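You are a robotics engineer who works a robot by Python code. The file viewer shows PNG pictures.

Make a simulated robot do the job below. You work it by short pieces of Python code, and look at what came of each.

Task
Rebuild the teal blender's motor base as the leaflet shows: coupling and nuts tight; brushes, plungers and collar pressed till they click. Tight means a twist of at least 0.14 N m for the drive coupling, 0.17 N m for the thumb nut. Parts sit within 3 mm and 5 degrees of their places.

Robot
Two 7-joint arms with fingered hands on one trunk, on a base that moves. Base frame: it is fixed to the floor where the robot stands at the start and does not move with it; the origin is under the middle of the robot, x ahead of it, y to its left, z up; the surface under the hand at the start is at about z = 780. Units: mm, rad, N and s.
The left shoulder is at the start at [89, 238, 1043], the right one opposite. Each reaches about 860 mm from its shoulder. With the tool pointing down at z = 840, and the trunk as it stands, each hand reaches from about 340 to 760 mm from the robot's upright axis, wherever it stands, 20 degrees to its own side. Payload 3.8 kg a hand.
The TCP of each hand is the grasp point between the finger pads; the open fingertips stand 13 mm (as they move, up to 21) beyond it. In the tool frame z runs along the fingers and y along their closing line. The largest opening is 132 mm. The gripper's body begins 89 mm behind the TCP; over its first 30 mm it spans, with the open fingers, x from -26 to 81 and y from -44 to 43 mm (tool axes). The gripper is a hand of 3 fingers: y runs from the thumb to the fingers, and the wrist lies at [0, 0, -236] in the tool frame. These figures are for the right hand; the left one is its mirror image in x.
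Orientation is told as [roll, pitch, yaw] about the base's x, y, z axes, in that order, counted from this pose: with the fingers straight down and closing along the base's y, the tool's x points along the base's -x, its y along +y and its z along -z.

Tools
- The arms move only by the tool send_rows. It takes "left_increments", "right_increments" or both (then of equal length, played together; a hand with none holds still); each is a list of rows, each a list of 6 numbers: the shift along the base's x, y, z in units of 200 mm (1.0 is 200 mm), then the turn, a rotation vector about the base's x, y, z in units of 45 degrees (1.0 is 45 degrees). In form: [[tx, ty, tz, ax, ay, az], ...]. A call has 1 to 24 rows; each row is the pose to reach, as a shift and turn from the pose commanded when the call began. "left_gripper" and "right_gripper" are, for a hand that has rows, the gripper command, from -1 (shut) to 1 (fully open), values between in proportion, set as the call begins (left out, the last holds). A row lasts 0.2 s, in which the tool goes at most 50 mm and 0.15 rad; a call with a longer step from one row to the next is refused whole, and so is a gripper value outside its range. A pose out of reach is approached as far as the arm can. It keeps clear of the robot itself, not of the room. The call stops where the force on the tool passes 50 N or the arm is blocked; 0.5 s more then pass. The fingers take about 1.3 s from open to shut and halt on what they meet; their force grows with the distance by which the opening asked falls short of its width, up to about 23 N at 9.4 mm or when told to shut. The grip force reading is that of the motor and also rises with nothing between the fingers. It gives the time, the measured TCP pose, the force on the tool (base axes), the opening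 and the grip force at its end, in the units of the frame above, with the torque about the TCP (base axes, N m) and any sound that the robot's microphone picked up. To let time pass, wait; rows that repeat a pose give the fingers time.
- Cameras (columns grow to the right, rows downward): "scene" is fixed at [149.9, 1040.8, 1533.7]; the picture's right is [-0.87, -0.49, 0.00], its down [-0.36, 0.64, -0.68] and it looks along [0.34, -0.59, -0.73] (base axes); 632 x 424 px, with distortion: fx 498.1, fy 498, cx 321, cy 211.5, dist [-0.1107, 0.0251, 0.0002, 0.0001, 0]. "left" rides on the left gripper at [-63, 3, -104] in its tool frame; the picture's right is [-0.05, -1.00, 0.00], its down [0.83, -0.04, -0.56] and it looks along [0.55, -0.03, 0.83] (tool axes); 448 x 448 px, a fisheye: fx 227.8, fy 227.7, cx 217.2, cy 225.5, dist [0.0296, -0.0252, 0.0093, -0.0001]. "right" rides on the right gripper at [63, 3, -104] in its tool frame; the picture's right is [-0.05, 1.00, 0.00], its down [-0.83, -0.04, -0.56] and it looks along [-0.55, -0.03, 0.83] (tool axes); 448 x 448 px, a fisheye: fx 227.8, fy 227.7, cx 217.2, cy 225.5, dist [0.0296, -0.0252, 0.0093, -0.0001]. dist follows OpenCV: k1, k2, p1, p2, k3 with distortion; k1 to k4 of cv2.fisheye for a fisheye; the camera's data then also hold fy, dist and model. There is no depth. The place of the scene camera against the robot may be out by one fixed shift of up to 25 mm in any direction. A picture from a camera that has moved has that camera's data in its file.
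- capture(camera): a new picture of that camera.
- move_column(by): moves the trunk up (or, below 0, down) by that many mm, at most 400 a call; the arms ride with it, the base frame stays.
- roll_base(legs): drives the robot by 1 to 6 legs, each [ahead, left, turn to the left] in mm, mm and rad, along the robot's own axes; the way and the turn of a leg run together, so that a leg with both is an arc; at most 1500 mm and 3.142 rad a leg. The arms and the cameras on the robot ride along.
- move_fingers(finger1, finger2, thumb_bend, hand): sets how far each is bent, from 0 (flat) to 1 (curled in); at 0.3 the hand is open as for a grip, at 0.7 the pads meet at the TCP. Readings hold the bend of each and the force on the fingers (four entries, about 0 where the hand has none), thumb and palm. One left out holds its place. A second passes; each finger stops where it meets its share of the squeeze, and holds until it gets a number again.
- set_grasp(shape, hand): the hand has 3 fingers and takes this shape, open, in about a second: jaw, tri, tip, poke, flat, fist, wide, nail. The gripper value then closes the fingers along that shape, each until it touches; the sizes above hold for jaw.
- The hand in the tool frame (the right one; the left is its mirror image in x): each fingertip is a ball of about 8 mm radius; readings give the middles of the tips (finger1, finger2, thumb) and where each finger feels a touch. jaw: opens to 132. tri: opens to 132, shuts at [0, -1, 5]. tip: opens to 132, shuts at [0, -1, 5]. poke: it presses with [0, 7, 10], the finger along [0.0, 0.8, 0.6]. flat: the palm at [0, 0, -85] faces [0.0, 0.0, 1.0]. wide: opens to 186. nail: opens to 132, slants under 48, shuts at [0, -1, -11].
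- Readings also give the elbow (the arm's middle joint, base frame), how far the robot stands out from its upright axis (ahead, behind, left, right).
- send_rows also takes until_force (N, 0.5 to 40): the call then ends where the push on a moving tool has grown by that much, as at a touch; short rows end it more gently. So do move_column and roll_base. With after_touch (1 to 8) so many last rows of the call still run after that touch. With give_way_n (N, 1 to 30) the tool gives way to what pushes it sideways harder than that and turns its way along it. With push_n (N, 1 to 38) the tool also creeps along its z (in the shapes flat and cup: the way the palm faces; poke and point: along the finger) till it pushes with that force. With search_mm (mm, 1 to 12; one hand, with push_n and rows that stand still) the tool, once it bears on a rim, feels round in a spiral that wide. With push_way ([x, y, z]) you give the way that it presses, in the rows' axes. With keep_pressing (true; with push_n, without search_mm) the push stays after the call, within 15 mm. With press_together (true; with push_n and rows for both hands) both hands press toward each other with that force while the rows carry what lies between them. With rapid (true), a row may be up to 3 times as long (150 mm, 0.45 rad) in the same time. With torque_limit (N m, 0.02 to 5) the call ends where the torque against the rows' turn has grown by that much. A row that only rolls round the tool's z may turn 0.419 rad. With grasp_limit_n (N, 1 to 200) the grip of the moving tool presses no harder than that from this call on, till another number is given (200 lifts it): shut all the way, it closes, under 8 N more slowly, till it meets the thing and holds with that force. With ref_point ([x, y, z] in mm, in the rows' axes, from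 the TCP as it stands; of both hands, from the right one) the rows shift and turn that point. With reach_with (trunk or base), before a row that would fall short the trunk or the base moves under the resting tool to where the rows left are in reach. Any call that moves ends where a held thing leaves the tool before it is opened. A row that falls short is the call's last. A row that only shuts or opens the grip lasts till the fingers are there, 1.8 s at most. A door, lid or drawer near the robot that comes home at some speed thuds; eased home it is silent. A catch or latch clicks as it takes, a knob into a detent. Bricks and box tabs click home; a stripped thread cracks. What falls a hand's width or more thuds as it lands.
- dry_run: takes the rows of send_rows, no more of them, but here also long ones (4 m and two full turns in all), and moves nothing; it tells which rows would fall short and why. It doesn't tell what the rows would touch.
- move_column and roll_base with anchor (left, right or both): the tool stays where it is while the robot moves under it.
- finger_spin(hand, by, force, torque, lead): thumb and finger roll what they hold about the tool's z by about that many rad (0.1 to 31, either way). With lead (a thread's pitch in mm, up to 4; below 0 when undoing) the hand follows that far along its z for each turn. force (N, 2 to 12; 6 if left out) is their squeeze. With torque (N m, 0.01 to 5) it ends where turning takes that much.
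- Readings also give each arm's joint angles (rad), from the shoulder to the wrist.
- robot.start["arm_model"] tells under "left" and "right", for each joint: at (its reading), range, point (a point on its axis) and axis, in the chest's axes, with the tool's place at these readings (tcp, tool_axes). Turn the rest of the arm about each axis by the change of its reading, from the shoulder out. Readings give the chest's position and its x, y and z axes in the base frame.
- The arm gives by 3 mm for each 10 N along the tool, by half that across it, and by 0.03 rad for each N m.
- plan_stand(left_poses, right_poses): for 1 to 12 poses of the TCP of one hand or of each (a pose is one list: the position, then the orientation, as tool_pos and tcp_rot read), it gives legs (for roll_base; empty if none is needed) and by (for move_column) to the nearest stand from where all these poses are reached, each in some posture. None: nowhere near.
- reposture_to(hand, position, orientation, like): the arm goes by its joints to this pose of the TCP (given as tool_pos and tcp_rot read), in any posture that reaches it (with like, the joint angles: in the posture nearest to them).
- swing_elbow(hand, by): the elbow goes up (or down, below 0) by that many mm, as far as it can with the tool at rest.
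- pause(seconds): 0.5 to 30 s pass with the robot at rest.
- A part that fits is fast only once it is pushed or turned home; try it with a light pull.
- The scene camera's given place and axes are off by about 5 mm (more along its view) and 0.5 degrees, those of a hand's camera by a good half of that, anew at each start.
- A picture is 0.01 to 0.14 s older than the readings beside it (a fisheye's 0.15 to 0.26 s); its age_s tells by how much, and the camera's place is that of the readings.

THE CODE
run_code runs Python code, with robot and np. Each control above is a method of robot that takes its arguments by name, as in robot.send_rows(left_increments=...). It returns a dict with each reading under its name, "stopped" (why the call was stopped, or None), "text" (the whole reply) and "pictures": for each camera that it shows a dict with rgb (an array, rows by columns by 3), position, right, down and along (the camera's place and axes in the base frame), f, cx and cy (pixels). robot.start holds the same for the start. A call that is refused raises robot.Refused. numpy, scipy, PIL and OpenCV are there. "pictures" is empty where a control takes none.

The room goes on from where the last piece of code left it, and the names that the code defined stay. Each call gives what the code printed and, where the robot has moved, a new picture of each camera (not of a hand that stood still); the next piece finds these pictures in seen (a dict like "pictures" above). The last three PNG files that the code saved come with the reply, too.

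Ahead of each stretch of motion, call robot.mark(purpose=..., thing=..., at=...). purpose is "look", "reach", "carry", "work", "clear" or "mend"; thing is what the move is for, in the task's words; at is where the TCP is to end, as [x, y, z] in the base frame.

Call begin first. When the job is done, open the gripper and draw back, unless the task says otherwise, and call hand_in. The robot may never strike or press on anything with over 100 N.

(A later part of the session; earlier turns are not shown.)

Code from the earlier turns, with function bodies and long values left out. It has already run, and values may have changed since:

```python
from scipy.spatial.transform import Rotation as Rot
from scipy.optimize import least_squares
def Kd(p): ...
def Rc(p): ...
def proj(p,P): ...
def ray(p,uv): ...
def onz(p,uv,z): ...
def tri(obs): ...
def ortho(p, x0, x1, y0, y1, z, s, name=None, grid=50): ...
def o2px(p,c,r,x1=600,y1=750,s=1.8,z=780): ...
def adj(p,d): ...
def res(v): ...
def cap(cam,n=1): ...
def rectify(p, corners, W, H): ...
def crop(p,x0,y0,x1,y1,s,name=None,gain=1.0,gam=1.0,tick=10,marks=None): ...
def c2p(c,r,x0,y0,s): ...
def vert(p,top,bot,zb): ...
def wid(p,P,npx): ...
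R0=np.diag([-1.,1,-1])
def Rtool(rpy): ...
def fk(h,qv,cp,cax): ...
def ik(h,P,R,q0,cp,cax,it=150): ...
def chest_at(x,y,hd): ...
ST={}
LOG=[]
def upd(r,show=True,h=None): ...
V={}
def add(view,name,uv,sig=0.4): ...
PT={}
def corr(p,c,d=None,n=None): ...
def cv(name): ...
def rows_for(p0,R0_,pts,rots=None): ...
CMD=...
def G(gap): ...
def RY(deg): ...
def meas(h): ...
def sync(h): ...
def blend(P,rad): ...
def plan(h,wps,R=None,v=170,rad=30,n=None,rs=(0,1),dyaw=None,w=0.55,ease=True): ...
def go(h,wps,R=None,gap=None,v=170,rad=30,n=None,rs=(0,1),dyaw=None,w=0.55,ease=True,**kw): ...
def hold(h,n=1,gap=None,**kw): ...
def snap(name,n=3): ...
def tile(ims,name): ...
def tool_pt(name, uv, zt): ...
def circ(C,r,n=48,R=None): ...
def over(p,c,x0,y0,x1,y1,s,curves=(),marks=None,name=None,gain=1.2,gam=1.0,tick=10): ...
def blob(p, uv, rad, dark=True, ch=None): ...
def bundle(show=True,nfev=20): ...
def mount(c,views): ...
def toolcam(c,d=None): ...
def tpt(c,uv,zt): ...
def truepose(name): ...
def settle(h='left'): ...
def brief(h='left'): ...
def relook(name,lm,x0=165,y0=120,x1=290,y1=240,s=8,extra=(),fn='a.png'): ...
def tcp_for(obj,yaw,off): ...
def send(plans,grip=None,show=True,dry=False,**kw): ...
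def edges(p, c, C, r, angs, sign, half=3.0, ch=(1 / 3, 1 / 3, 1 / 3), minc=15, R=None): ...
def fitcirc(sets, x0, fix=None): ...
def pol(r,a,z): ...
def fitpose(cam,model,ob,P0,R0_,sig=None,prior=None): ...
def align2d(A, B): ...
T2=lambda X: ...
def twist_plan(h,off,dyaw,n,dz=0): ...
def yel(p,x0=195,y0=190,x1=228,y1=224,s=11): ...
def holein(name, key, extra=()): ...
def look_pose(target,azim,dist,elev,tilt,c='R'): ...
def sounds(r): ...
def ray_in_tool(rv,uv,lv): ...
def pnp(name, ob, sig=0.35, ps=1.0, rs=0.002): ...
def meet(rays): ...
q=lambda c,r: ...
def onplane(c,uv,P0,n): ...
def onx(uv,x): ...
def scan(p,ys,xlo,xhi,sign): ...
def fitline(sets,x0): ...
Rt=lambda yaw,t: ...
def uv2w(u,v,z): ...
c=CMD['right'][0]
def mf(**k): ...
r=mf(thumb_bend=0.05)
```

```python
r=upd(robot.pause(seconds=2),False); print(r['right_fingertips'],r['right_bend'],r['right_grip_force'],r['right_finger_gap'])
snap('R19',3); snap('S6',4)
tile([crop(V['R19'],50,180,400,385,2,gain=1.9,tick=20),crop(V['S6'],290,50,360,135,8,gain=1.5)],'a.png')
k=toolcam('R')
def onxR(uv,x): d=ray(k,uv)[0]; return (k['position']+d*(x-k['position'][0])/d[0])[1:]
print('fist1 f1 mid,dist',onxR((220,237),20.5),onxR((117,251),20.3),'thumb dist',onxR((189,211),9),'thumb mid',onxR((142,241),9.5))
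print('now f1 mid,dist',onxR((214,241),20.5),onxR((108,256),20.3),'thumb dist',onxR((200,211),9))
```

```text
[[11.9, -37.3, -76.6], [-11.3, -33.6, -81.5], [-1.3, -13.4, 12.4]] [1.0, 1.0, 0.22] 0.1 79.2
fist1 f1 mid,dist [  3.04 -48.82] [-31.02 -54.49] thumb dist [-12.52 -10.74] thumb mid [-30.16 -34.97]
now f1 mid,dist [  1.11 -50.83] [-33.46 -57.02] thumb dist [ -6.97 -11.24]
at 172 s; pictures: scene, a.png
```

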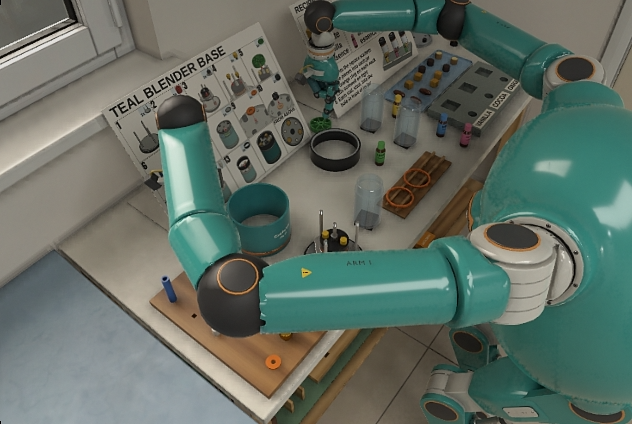

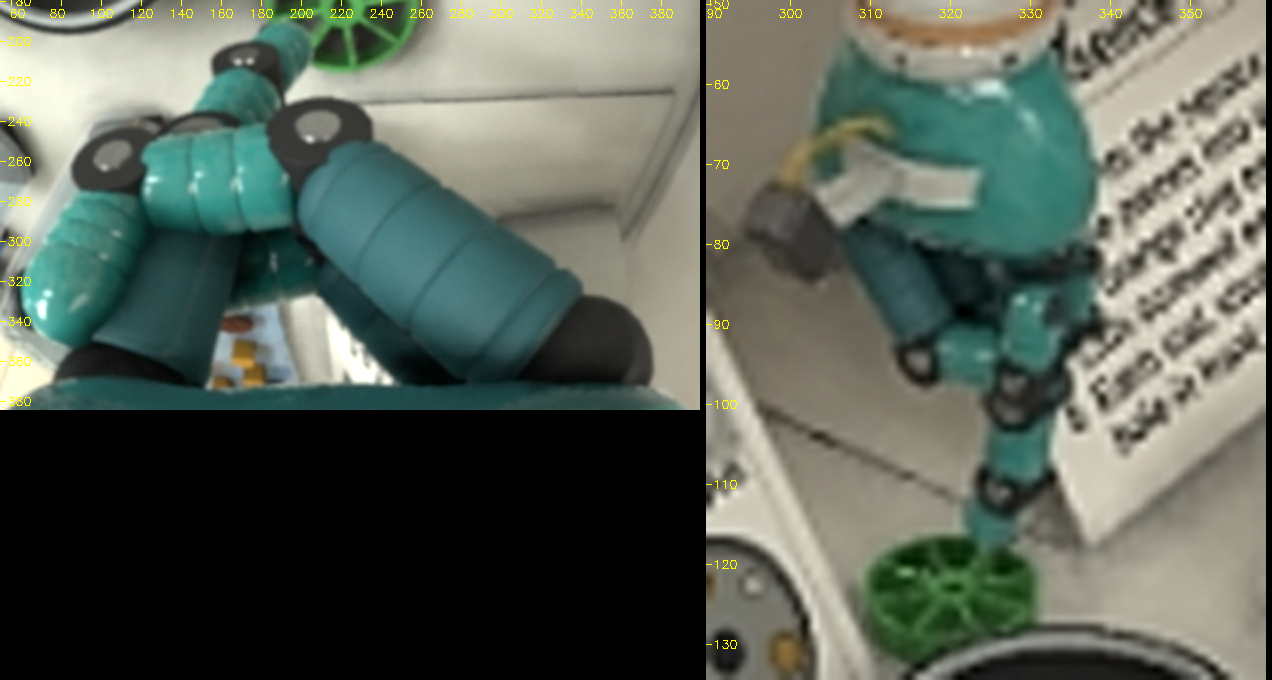

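```python
for i in range(2):
    r=upd(robot.pause(seconds=2),False); print(r['right_fingertips'],r['right_bend'],r['right_grip_force'],r['right_finger_gap'])
snap('R20',3); crop(V['R20'],30,160,400,385,3,'a.png',gain=1.9,tick=20)
```

```text
[[11.7, -36.5, -77.7], [-12.2, -33.6, -81.3], [0.3, -15.1, 13.1]] [1.0, 1.0, 0.19] 0.0 79.1
[[11.7, -36.5, -77.7], [-12.2, -33.6, -81.3], [0.2, -16.5, 13.3]] [1.0, 1.0, 0.19] 0.0 79.1
at 176 s; pictures: scene, a.png
```

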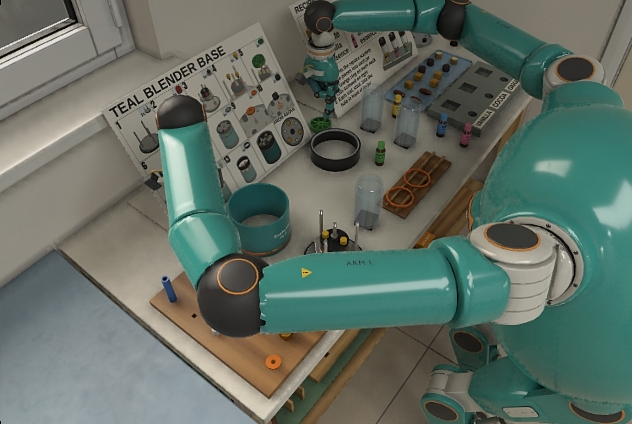

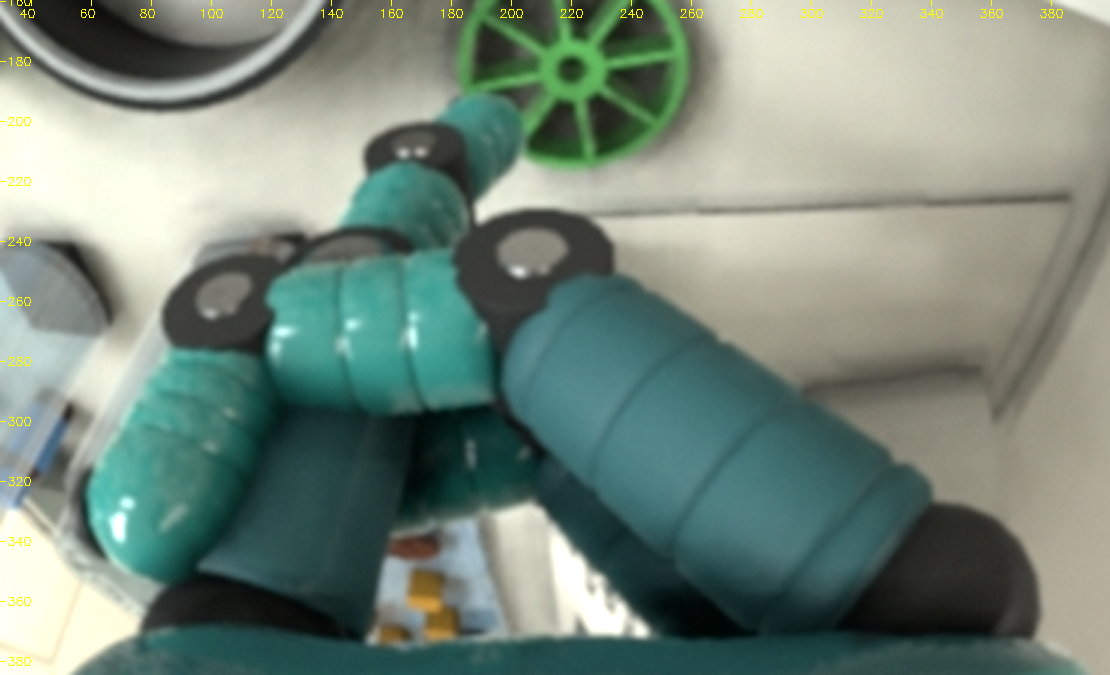

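```python
import inspect
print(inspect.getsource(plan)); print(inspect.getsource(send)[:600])
snap('R21'); snap('S7')
tile([crop(V['R21'],0,0,448,448,2,tick=50)],'a.png')
u=proj(V['S7'],[657,160,900])[0].astype(int); print(u)
crop(V['S7'],max(u[0]-90,0),max(u[1]-90,0),u[0]+90,u[1]+70,5,'b.png',gain=1.3)
crop(V['S7'],0,0,632,424,2,'c.png',tick=50)
```

```text
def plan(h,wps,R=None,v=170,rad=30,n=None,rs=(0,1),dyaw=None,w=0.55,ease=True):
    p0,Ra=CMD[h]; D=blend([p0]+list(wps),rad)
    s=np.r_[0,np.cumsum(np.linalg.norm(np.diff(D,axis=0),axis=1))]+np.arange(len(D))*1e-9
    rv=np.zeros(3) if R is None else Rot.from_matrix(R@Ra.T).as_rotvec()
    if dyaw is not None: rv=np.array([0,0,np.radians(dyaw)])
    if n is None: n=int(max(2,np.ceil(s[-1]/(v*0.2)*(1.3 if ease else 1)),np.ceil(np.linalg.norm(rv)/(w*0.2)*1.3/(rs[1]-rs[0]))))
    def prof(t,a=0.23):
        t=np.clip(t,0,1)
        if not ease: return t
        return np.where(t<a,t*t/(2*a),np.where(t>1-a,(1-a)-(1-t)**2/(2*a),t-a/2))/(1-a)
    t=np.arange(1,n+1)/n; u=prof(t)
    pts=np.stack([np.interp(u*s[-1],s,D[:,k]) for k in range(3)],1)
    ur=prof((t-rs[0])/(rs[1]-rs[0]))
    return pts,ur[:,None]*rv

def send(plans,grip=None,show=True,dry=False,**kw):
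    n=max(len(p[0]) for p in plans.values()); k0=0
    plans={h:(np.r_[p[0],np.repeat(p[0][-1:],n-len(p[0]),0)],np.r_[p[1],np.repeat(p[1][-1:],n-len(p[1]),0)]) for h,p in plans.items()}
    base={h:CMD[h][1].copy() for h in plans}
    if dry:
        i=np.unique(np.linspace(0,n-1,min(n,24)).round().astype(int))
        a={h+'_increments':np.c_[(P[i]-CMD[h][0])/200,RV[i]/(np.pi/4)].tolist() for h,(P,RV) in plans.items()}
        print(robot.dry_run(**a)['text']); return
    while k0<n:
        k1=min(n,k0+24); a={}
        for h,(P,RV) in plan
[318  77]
at 176 s; pictures: a.png, b.png, c.png
```

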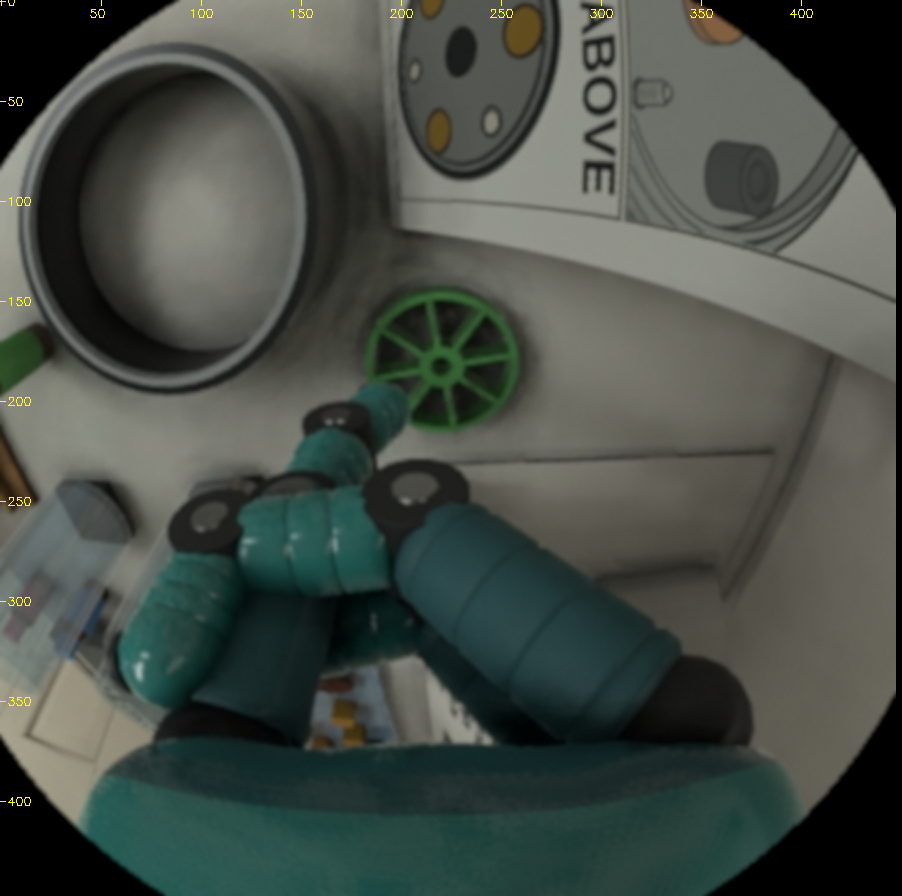

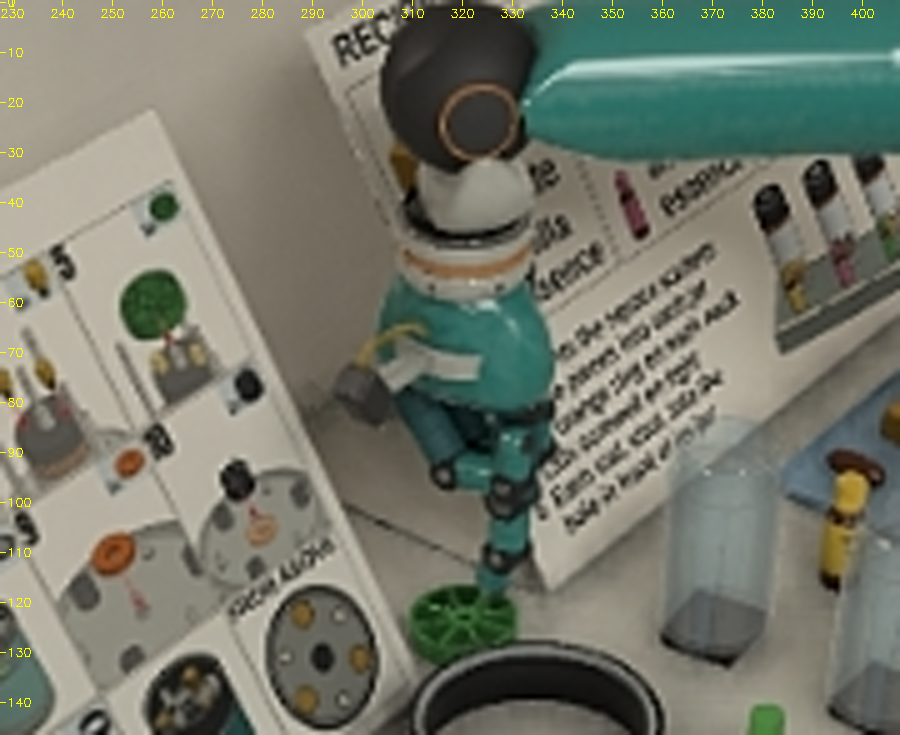

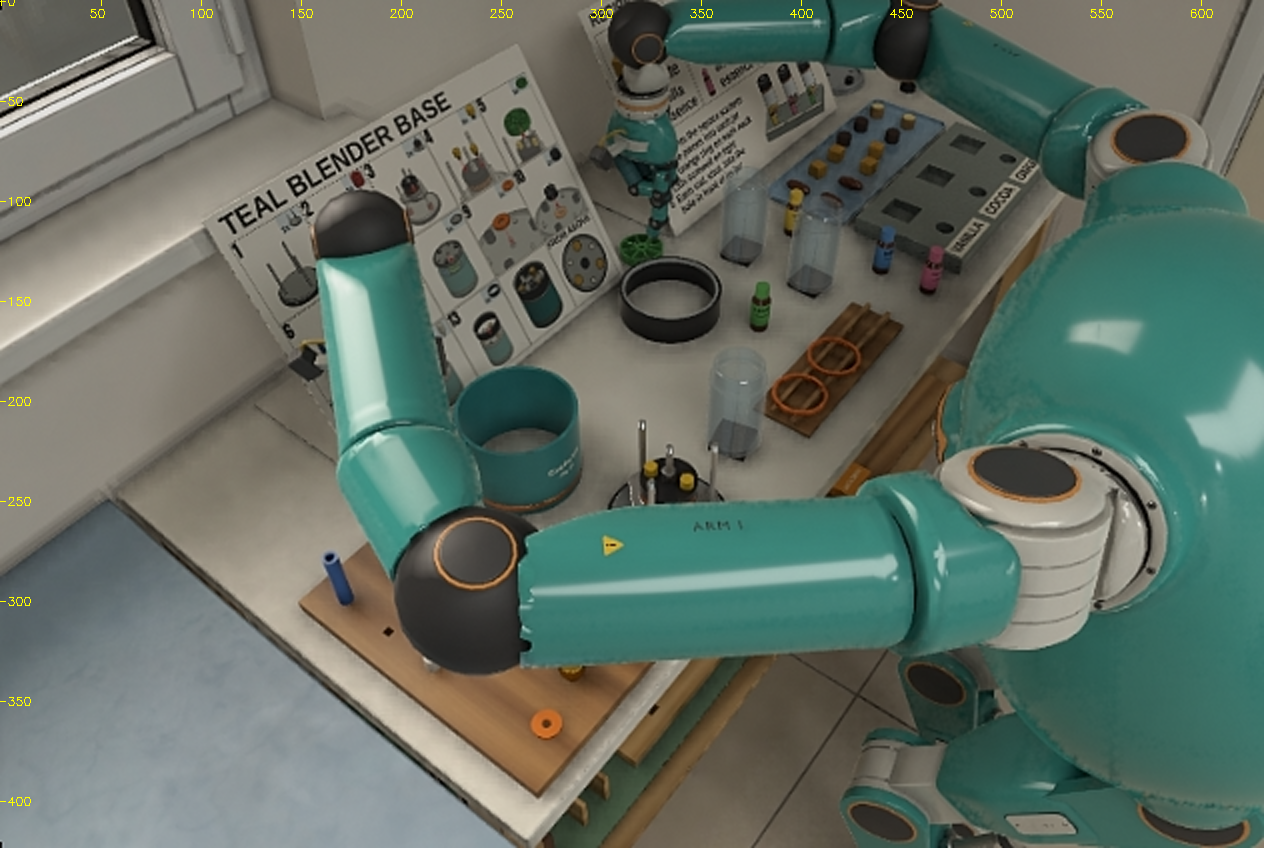

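```python
for L in LOG[-22:]:
    print(L['time_s'],L.get('right_shape'),L.get('right_bend'),L.get('right_fingertips'),L.get('right_tool_pos'))
ks=[k for k in V if k[0]=='R'][-8:]; print(ks)
for k in ks: print(k,V[k]['tips'].tolist())
tile([crop(V[k],0,100,448,448,1,tick=0,gain=1.4) for k in ks[:4]],'a.png')
tile([crop(V[k],0,100,448,448,1,tick=0,gain=1.4) for k in ks[4:]],'b.png')
def onx(c,uv,x):
    k=toolcam(c); d=ray(k,np.array(uv,float)); return k['position']+d*((x-k['position'][0])/d[:,0])[:,None]
print(onx('R',[[350,352],[208,243],[105,260]],21).round(1)); print(onx('R',[[150,243],[168,210],[110,365]],9).round(1))
```

```text
111.0 jaw [0.61, 0.61, 0.61] [[12.6, 23.2, 5.4], [-12.6, 22.6, 5.3], [-0.3, -24.0, 4.5]] [506.4, 427.3, 890.9]
114.1 jaw [0.61, 0.61, 0.61] [[12.6, 23.2, 5.4], [-12.6, 22.6, 5.3], [-0.3, -24.0, 4.5]] [506.4, 427.3, 890.7]
116.4 jaw [0.61, 0.61, 0.61] [[12.6, 23.2, 5.4], [-12.6, 22.6, 5.3], [-0.3, -24.0, 4.5]] [506.4, 427.3, 890.8]
117.1 jaw [0.61, 0.61, 0.61] [[12.6, 23.2, 5.4], [-12.6, 22.6, 5.3], [-0.3, -24.0, 4.5]] [506.4, 427.3, 890.9]
118.0 jaw [0.61, 0.61, 0.61] [[12.6, 23.2, 5.4], [-12.6, 22.6, 5.3], [-0.3, -24.0, 4.5]] [506.4, 427.3, 890.9]
119.2 jaw [0.61, 0.61, 0.61] [[12.6, 23.2, 5.4], [-12.6, 22.6, 5.3], [-0.3, -24.0, 4.5]] [506.4, 427.3, 890.9]
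122.9 jaw [0.61, 0.61, 0.61] [[12.6, 23.2, 5.4], [-12.6, 22.6, 5.3], [-0.3, -24.0, 4.5]] [506.4, 427.3, 890.9]
125.4 jaw [0.61, 0.61, 0.61] [[12.6, 23.2, 5.4], [-12.6, 22.6, 5.3], [-0.3, -24.0, 4.5]] [506.4, 427.3, 890.9]
127.0 jaw [0.61, 0.61, 0.61] [[12.6, 23.2, 5.4], [-12.6, 22.6, 5.3], [-0.3, -24.0, 4.5]] [506.5, 427.3, 890.9]
129.0 jaw [0.61, 0.61, 0.61] [[12.6, 23.2, 5.4], [-12.6, 22.6, 5.3], [-0.3, -24.0, 4.5]] [506.4, 427.3, 891.1]
130.9 jaw [0.61, 0.61, 0.61] [[12.6, 23.2, 5.4], [-12.6, 22.6, 5.3], [-0.3, -24.0, 4.5]] [506.3, 427.3, 890.9]
131.7 jaw [0.61, 0.61, 0.61] [[12.6, 23.2, 5.4], [-12.6, 22.6, 5.3], [-0.3, -24.0, 4.5]] [506.6, 427.3, 890.9]
134.1 jaw [0.61, 0.61, 0.61] [[12.6, 23.2, 5.4], [-12.6, 22.6, 5.3], [-0.3, -24.0, 4.5]] [506.4, 427.3, 890.9]
138.9 jaw [0.73, 0.73, 0.72] [[12.2, -0.8, 4.1], [-11.7, 0.0, 4.4], [0.7, -2.9, 2.1]] [614.1, 160.1, 884.1]
142.9 fist [1.0, 1.0, 0.89] [[11.9, -34.3, -77.1], [-12.7, -35.5, -75.6], [0.0, 7.5, -6.1]] [702.8, 152.0, 834.8]
148.1 fist [1.0, 1.0, 0.89] [[11.9, -34.3, -77.1], [-12.7, -35.5, -75.6], [0.0, 7.5, -6.1]] [819.7, 138.9, 819.7]
150.2 fist [1.0, 1.0, 0.89] [[11.9, -34.3, -77.1], [-12.7, -35.5, -75.6], [0.0, 7.5, -6.1]] [819.9, 137.9, 787.3]
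154.6 fist [1.0, 1.0, 0.89] [[11.9, -34.3, -77.1], [-12.7, -35.5, -75.6], [0.0, 7.5, -6.1]] [723.4, 149.5, 787.3]
155.8 fist [1.0, 1.0, 0.89] [[11.9, -34.3, -77.1], [-12.7, -35.5, -75.6], [0.0, 7.5, -6.1]] [699.5, 152.2, 788.1]
160.4 fist [1.0, 1.0, 0.89] [[11.9, -34.3, -77.1], [-12.7, -35.5, -75.6], [0.0, 7.5, -6.1]] [657.8, 159.0, 848.6]
162.8 tip [1.0, 1.0, 0.7] [[11.5, -47.6, -50.6], [-11.9, -46.5, -51.3], [-0.3, -10.5, 3.3]] [657.4, 159.2, 817.6]
165.1 tip [1.0, 1.0, 0.7] [[11.5, -47.6, -50.6], [-11.9, -46.5, -51.3], [0.1, -8.1, 2.3]] [655.9, 159.5, 841.2]
['R14', 'R15', 'R16', 'R17', 'R18', 'R19', 'R20', 'R21']
R14 [[11.9, -34.6, -74.8], [-12.7, -35.5, -75.6], [0.1, 7.6, -5.9]]
R15 [[11.9, -34.3, -77.1], [-12.7, -35.5, -75.6], [0.0, 7.5, -6.1]]
R16 [[11.9, -34.3, -77.1], [-12.7, -35.5, -75.6], [0.0, 7.5, -6.1]]
R17 [[11.9, -34.3, -77.1], [-12.7, -35.5, -75.6], [0.0, 7.5, -6.1]]
R18 [[11.5, -47.6, -50.6], [-11.9, -46.5, -51.3], [0.1, -8.1, 2.3]]
R19 [[11.9, -37.3, -76.6], [-11.3, -33.6, -81.5], [-1.3, -13.4, 12.4]]
R20 [[11.7, -36.5, -77.7], [-12.2, -33.6, -81.3], [0.2, -16.5, 13.3]]
R21 [[11.7, -36.5, -77.7], [-12.2, -33.6, -81.3], [0.2, -16.5, 13.3]]
[[ 21.   29.7 -92. ]
 [ 21.   -0.7 -52.4]
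 [ 21.  -33.2 -59.8]]
[[  9.  -26.4 -35.8]
 [  9.  -23.7  -8.6]
 [  9.  -26.5 -88.7]]
at 176 s; pictures: a.png, b.png
```

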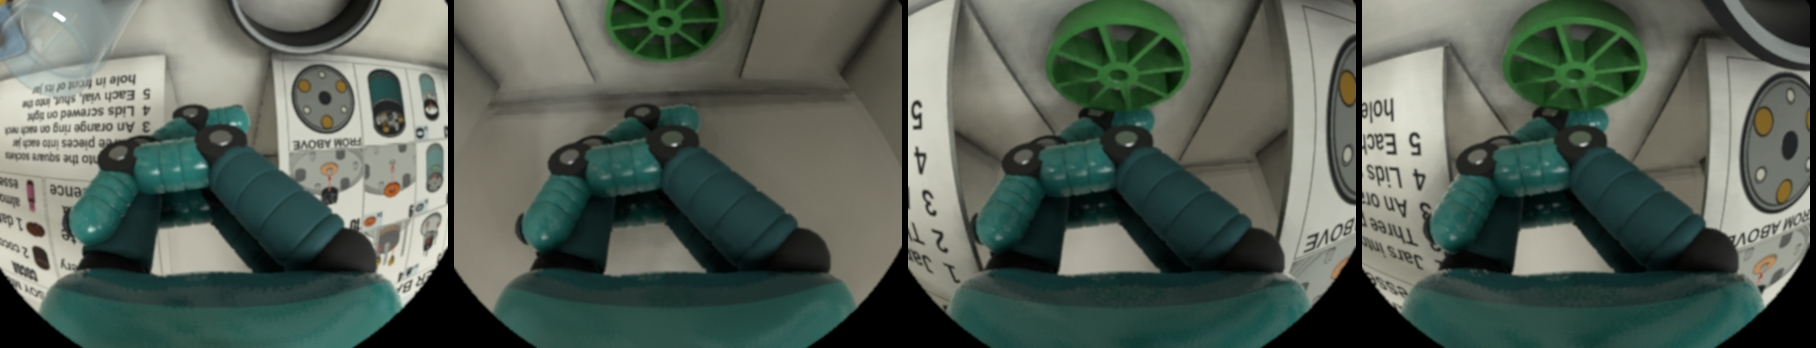

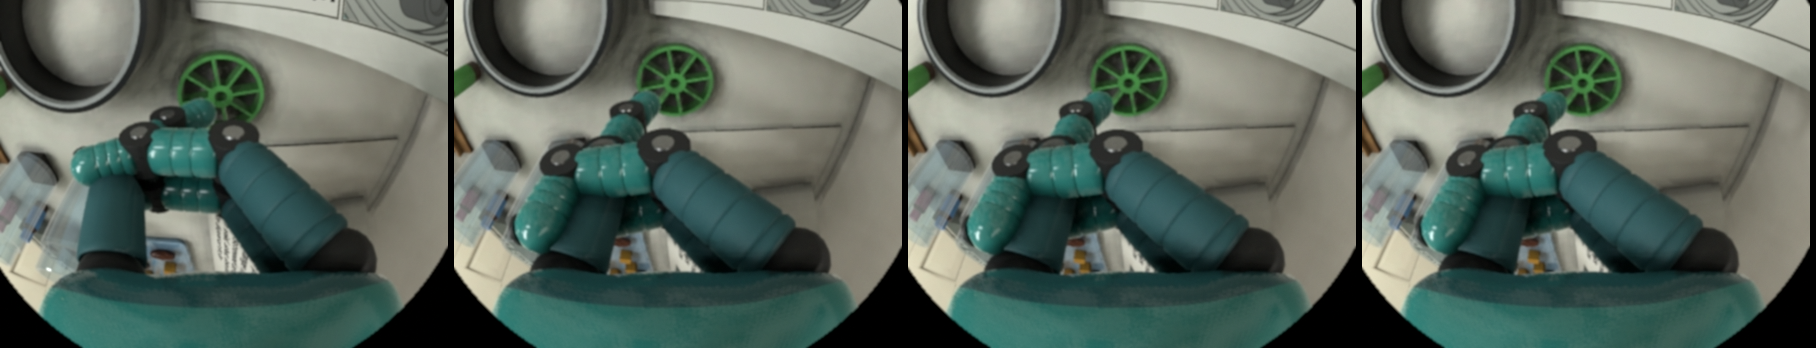

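```python
robot.mark(purpose='mend',thing='right hand: free the fingers from the thumb',at=CMD['right'][0].tolist())
def rt(r): print(r['time_s'],r['right_shape'],r['right_fingertips'],r['right_bend'],r['right_finger_gap'],r['right_finger forces'],r['stopped'])
r=upd(robot.set_grasp(shape='poke',hand='right'),False); rt(r)
r=upd(robot.pause(seconds=1.0),False); rt(r)
snap('R22'); crop(V['R22'],0,100,448,448,2,'a.png',tick=0,gain=1.4);
```

```text
177.9 poke [[11.4, -15.3, -43.0], [-12.7, -15.1, -43.3], [0.5, 42.7, -22.4]] [0.97, 0.98, 1.0] 0.1 [0.0, 0.0, 0.1, 0.1, 0.0, 0.0] None
178.9 poke [[12.3, -13.6, -44.0], [-13.1, -15.0, -42.9], [0.2, 41.4, -21.0]] [0.97, 0.97, 0.98] 0.1 [0.0, 0.1, 0.0, 0.0, 0.0, 0.0] None
at 179 s; pictures: scene, right, a.png
```

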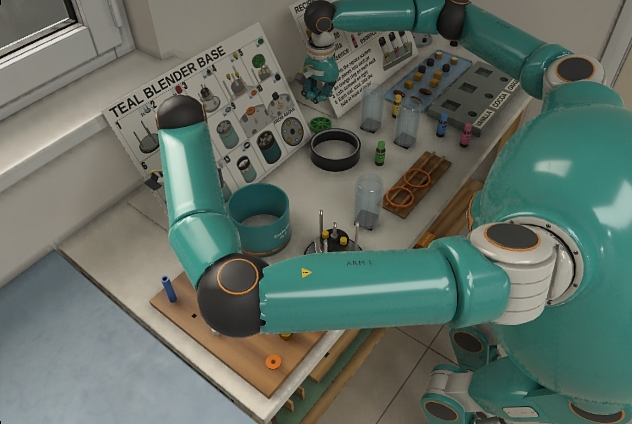

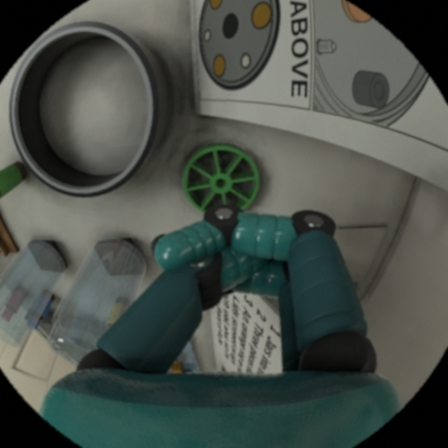

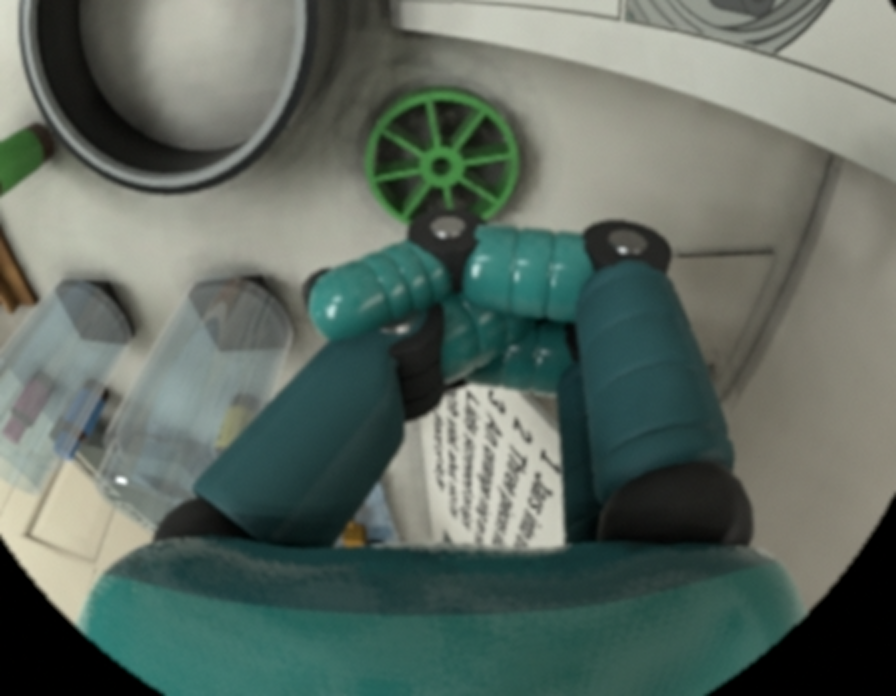

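```python
r=upd(robot.set_grasp(shape='tip',hand='right'),False); rt(r)
snap('R23'); crop(V['R23'],0,100,448,448,2,'a.png',tick=0,gain=1.4);
```

```text
179.8 tip [[12.6, 65.5, 8.1], [-12.4, 65.7, 7.6], [-0.6, -63.8, 9.4]] [0.34, 0.34, 0.3] 131.9 [0.1, 0.0, 0.0, 0.0, 0.1, 0.0] None
at 180 s; pictures: scene, right, a.png
```

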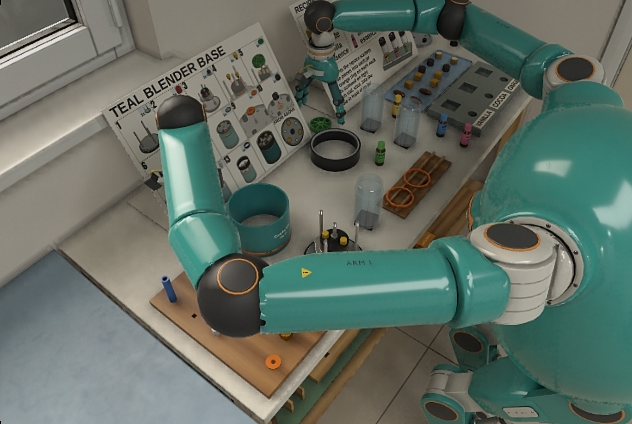

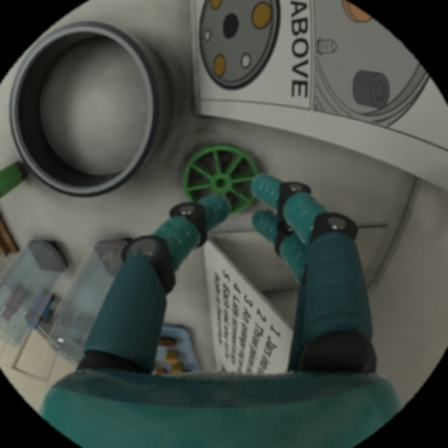

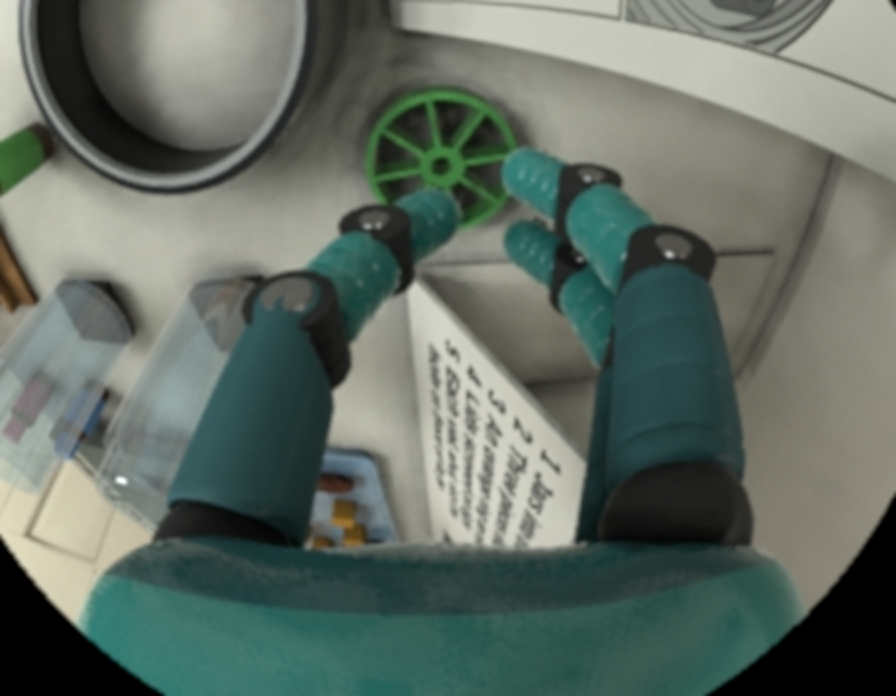

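```python
for nm in ['R22','R21']:
    c=cv(nm); p=V[nm]
    u,d=blob(p,(220.5,182.7),6.0,True,(0,1,0)); print(nm,'hub',u,d,onz(c,[u],792.5))
    C=onz(c,[u],792.5)[0]
    e=edges(p,c,C,28,np.arange(0,360,6),-1,3,(-1,1,0),4)
    print(len(e),fitcirc([(c,e)],[*C,28],{2:792.5}), p['tp'])
over(V['R22'],cv('R22'),170,130,270,230,8,[circ(C,28),circ(C-[0,0,11.5],28),circ(C,3.5)],name='a.png',gain=1.5);
print(CMD['right'][0], Rot.from_matrix(CMD['right'][1]@R0.T).as_euler('xyz',degrees=True))
print(PT)
```

```text
R22 hub [219.91 182.7 ] 8.347125092456603 [[660.88 158.72 792.5 ]]
50 (array([661.26, 158.39, 792.5 ,  28.48]), np.float64(0.2438176111198398)) [657.5 160.5 838.4]
R21 hub [219.93 182.73] 8.414645910157342 [[660.89 158.7  792.5 ]]
53 (array([661.27, 158.43, 792.5 ,  28.46]), np.float64(0.24329388706193283)) [657.5 160.5 838.4]
[656.72 159.69 840.  ] [  0.   0. -97.]
{'r1': array([390.31, 118.73, 784.68]), 'r2': array([321.76, 127.58, 786.11]), 'r3': array([348.3 , 345.48, 784.08]), 'r4': array([416.08, 337.7 , 784.76]), 'o1': array([378.07, 305.86, 799.05]), 'o2': array([368.87, 232.62, 799.89]), 'Ab': array([458.33, 504.1 , 800.99]), 'Bb': array([415.95, 561.32, 801.38]), 'Cb': array([387.67, 496.17, 800.54]), 'At': array([458.28, 504.23, 897.58]), 'Bt': array([415.64, 561.24, 897.67]), 'Ct': array([387.66, 496.12, 897.67]), 'red2': array([481.42, 745.43, 808.36]), 'red3': array([467.59, 784.77, 808.64]), 'wh1': array([503.62, 652.53, 810.9 ]), 'wh2': array([510.54, 707.3 , 810.7 ]), 'wh3': array([517.55, 761.56, 810.96]), 'nut2': array([451.19, 658.73, 817.24]), 'nut3': array([409.69, 707.69, 817.25]), 'wash': array([403.22, 757.85, 797.44]), 'mh2': array([547.53, 346.51, 797.25]), 'mh3': array([561.25, 416.84, 796.94]), 'bh2': array([557.56, 372.08, 833.19]), 'mshaft':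 array([574.66, 378.18, 877.19]), 'yel1': array([565.58, 700.13, 804.87]), 'yel2': array([572.65, 754.37, 804.43]), 'nut1': array([539.83, 671.51, 817.43]), 'tc1': array([377.92, 809.94, 794.19]), 'tc2': array([356.09, 641.85, 794.29]), 'red1': array([602.82, 664.09, 808.03]), 'blue1': array([614.07, 638.  , 859.07]), 'blue2': array([621.31, 692.53, 858.88]), 'blue3': array([628.47, 747.17, 858.8 ]), 'mh1': array([614.71, 370.43, 798.29]), 'bh1': array([591.62, 383.9 , 833.74]), 'nb1': array([438.8 , 522.35, 854.78]), 'nb2': array([402.91, 518.82, 854.78]), 'ntop': array([420.9 , 520.69, 900.15]), 'cap1': array([438.8 , 522.35, 864.78])}
at 180 s; pictures: a.png
```

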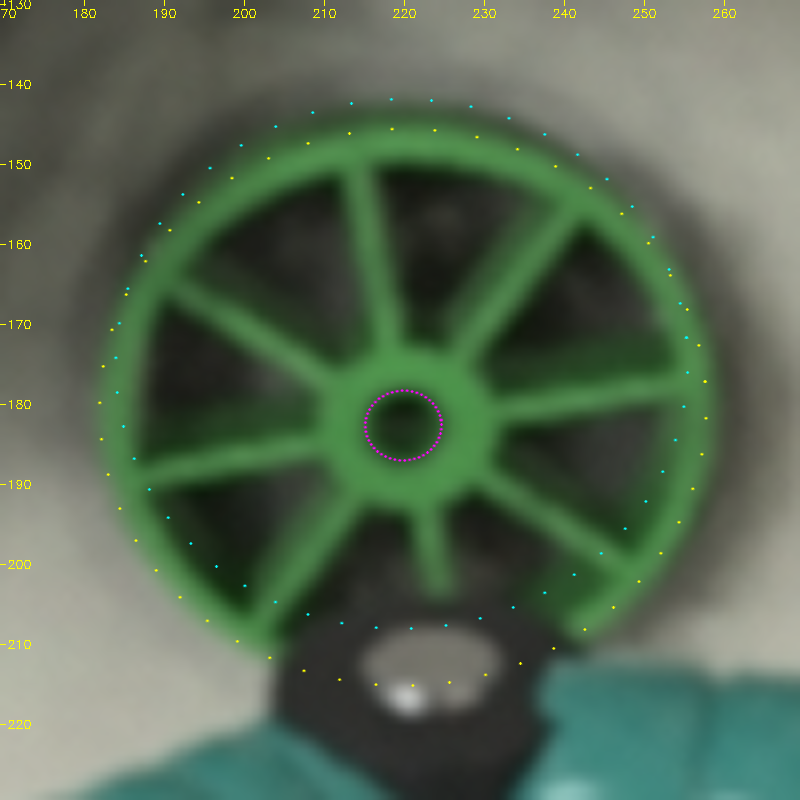

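```python
ims=[]
for nm,u0 in [('R16',(211,173)),('R17',(212,174))]:
    c=cv(nm); p=V[nm]
    ims.append(crop(p,130,85,295,225,5,gain=1.5))
tile(ims,'a.png')
print(V['R16']['tp'],V['R17']['tp'],V['R15']['tp'])
```

```text
[723.4 149.5 787.3] [699.5 152.2 787.9] [819.7 139.3 819.8]
at 180 s; pictures: a.png
```

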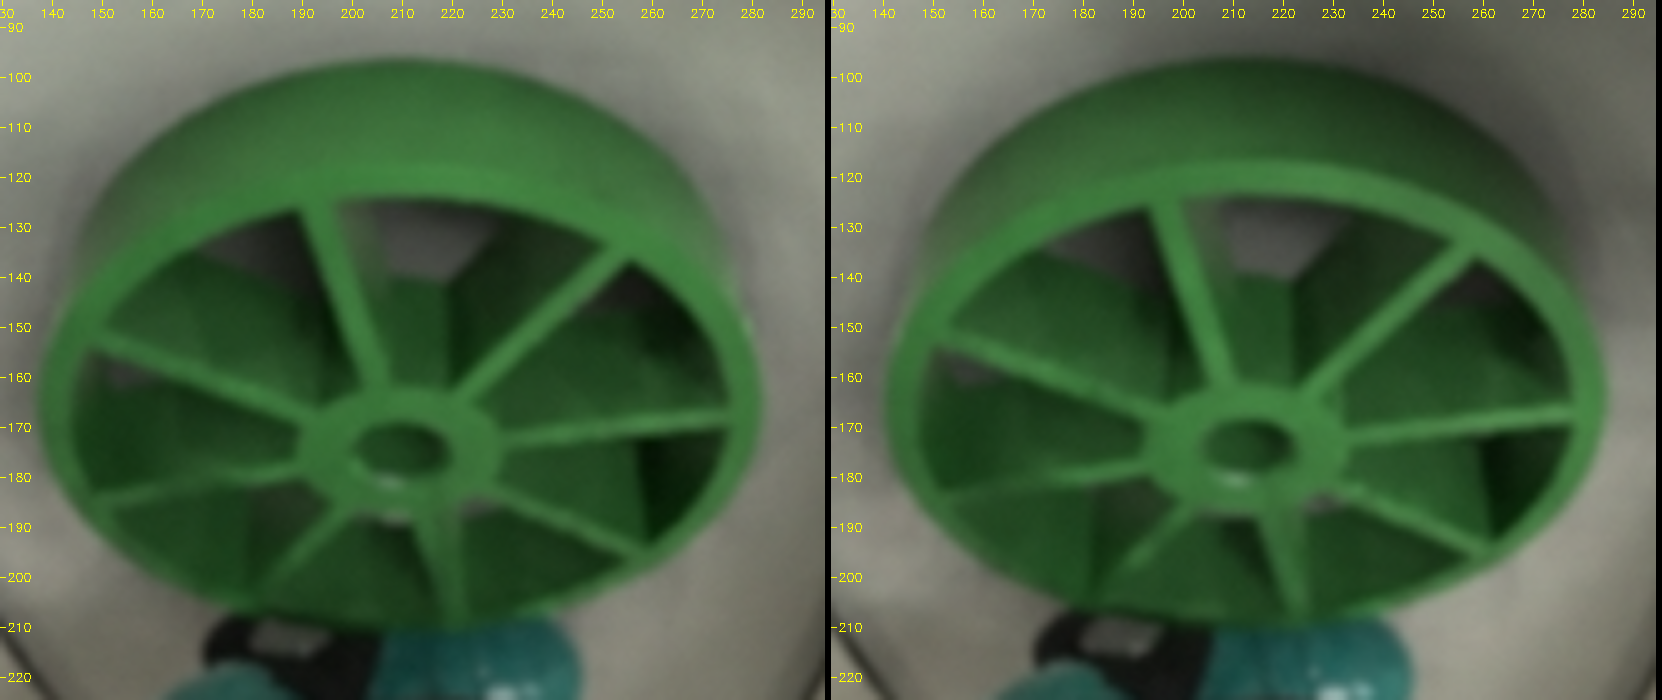

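```python
c=cv('R17')
top=np.array([[212,116.3],[180,121.5],[245,120],[160,133],[268,133],[140.7,166],[285,164],[155,191],[272,189]])
bot=np.array([[212,96],[185,100.5],[240,99],[165,110],[262,110]])
def res(x):
    return np.r_[np.linalg.norm(onz(c,top,x[2])[:,:2]-x[:2],axis=1)-x[3],np.linalg.norm(onz(c,bot,781)[:,:2]-x[:2],axis=1)-x[3]]
s=least_squares(res,[660,158,792.5,28]); print(s.x,s.fun.round(2))
print(onz(c,[[213,173.5]],s.x[2]))
# placing poses for the right hand
for yw in [-74.6,-152.6,-32.6]:
    tp=np.r_[tcp_for(PT['ntop'],yw,(0.3,2)),925]
    print(yw); go('right',[[657,160,930],[560,400,950],tp],R=RY(yw),dry=True)
```

```text
[658.15 159.34 792.75  27.37] [-0.21  0.03  0.18 -0.2  -0.13  0.34  0.1  -0.13 -0.15 -0.3  -0.18  0.13  0.22  0.29]
[[657.99 159.24 792.75]]
-74.6
every row is in reach
right fingertips at the last pose, as now bent (base frame): [[479.0, 548.0, 916.0], [486.0, 525.0, 917.0], [357.0, 503.0, 916.0]]
-152.6
every row is in reach
right fingertips at the last pose, as now bent (base frame): [[460.0, 469.0, 916.0], [439.0, 458.0, 917.0], [390.0, 579.0, 916.0]]
-32.6
every row is in reach
right fingertips at the last pose, as now bent (base frame): [[446.0, 580.0, 916.0], [466.0, 567.0, 917.0], [385.0, 465.0, 916.0]]
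at 180 s; pictures: scene
```

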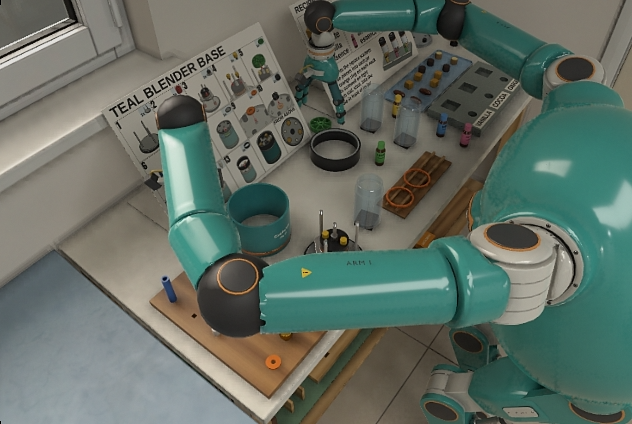

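```python
FP=np.array([660.5,158.3]); tp=tcp_for(FP,-97,(0.3,2))
robot.mark(purpose='reach',thing='green fan',at=[*tp,795.5])
go('right',[[*tp,815],[*tp,799]],R=RY(-97),gap=67,v=60,show=False); brief('right'); print(ST['right_fingertips'])
go('right',[[*tp,795.3]],n=3,until_force=2.5,show=False); brief('right'); print(ST['right_fingertips'])
settle(); snap('R24'); print(V['R24']['tp'])
c=cv('R24')
over(V['R24'],c,110,140,330,320,4,[circ([*FP,792.7],27.5),circ([*FP,792.7],3.5)],name='a.png',gain=1.5);
```

```text
right [658.8, 158.0, 799.0] cmd [658.48 158.25 799.  ] F [-1.1, 0.5, 0.2] gap 71.1 ff [0.0, 0.0, 0.0, 0.0, 0.0, 0.0] stop None t 181.3
[[11.6, 41.1, 4.4], [-11.7, 40.0, 4.3], [-0.6, -47.2, 3.5]]
  right [659.2, 157.9, 795.7] cmd [658.48 158.25 795.3 ] F [0.2, -0.1, -0.4] gap 66.7 ff [0.0, 0.0, 0.1, 0.0, 0.0, 0.0] stop None t 182.2
[[11.6, 41.1, 4.4], [-12.3, 41.3, 4.6], [0.1, -42.6, 3.9]]
[659.2 157.9 795.7]
at 183 s; pictures: scene, right, a.png
```

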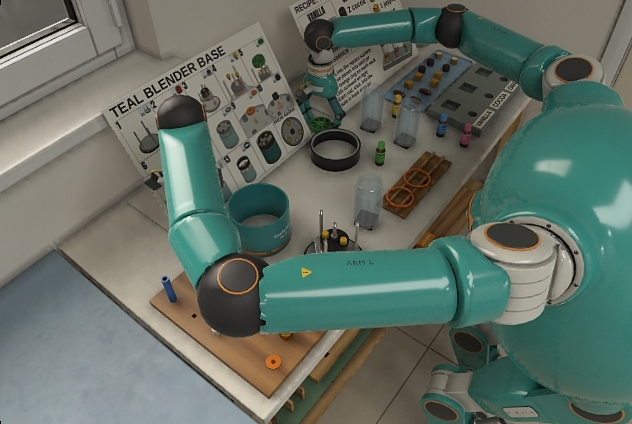

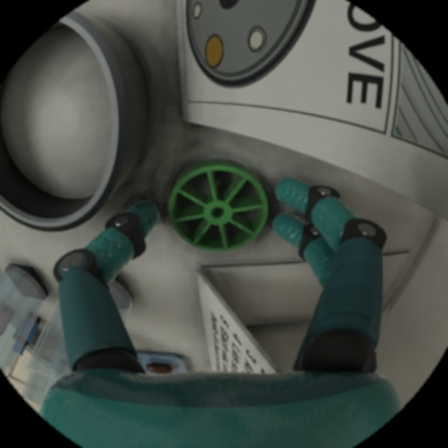

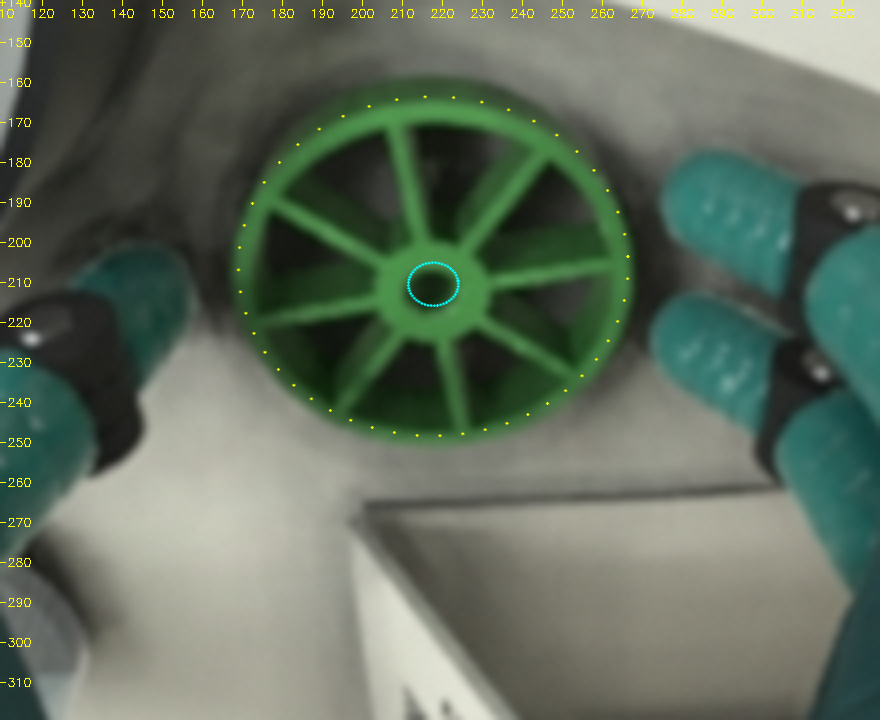

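```python
go('right',[[*tp,794.8]],n=2,gap=44,grasp_limit_n=8,show=False); brief('right'); print(ST['right_fingertips'])
hold('right',2,show=False); brief('right'); print(ST['right_fingertips'])
snap('R25')
over(V['R25'],cv('R25'),110,140,330,320,4,[circ([*FP,792.7],27.5),circ([*FP,792.7],3.5)],name='a.png',gain=1.5);
```

```text
right [658.8, 159.2, 795.5] cmd [658.48 158.25 794.8 ] F [0.9, -0.7, -0.1] gap 48.9 ff [3.7, 3.7, 0.1, 0.0, 7.4, 0.1] stop None t 184.2
[[12.4, 33.5, 5.2], [-12.0, 32.9, 4.4], [-0.4, -32.7, 4.5]]
  right [658.9, 159.2, 795.5] cmd [658.48 158.25 794.8 ] F [0.3, 0.1, 1.5] gap 48.9 ff [4.2, 3.7, 0.1, 0.0, 7.5, 0.0] stop None t 184.6
[[12.4, 33.5, 5.2], [-12.0, 32.9, 4.4], [-0.4, -32.7, 4.5]]
at 185 s; pictures: scene, right, a.png
```

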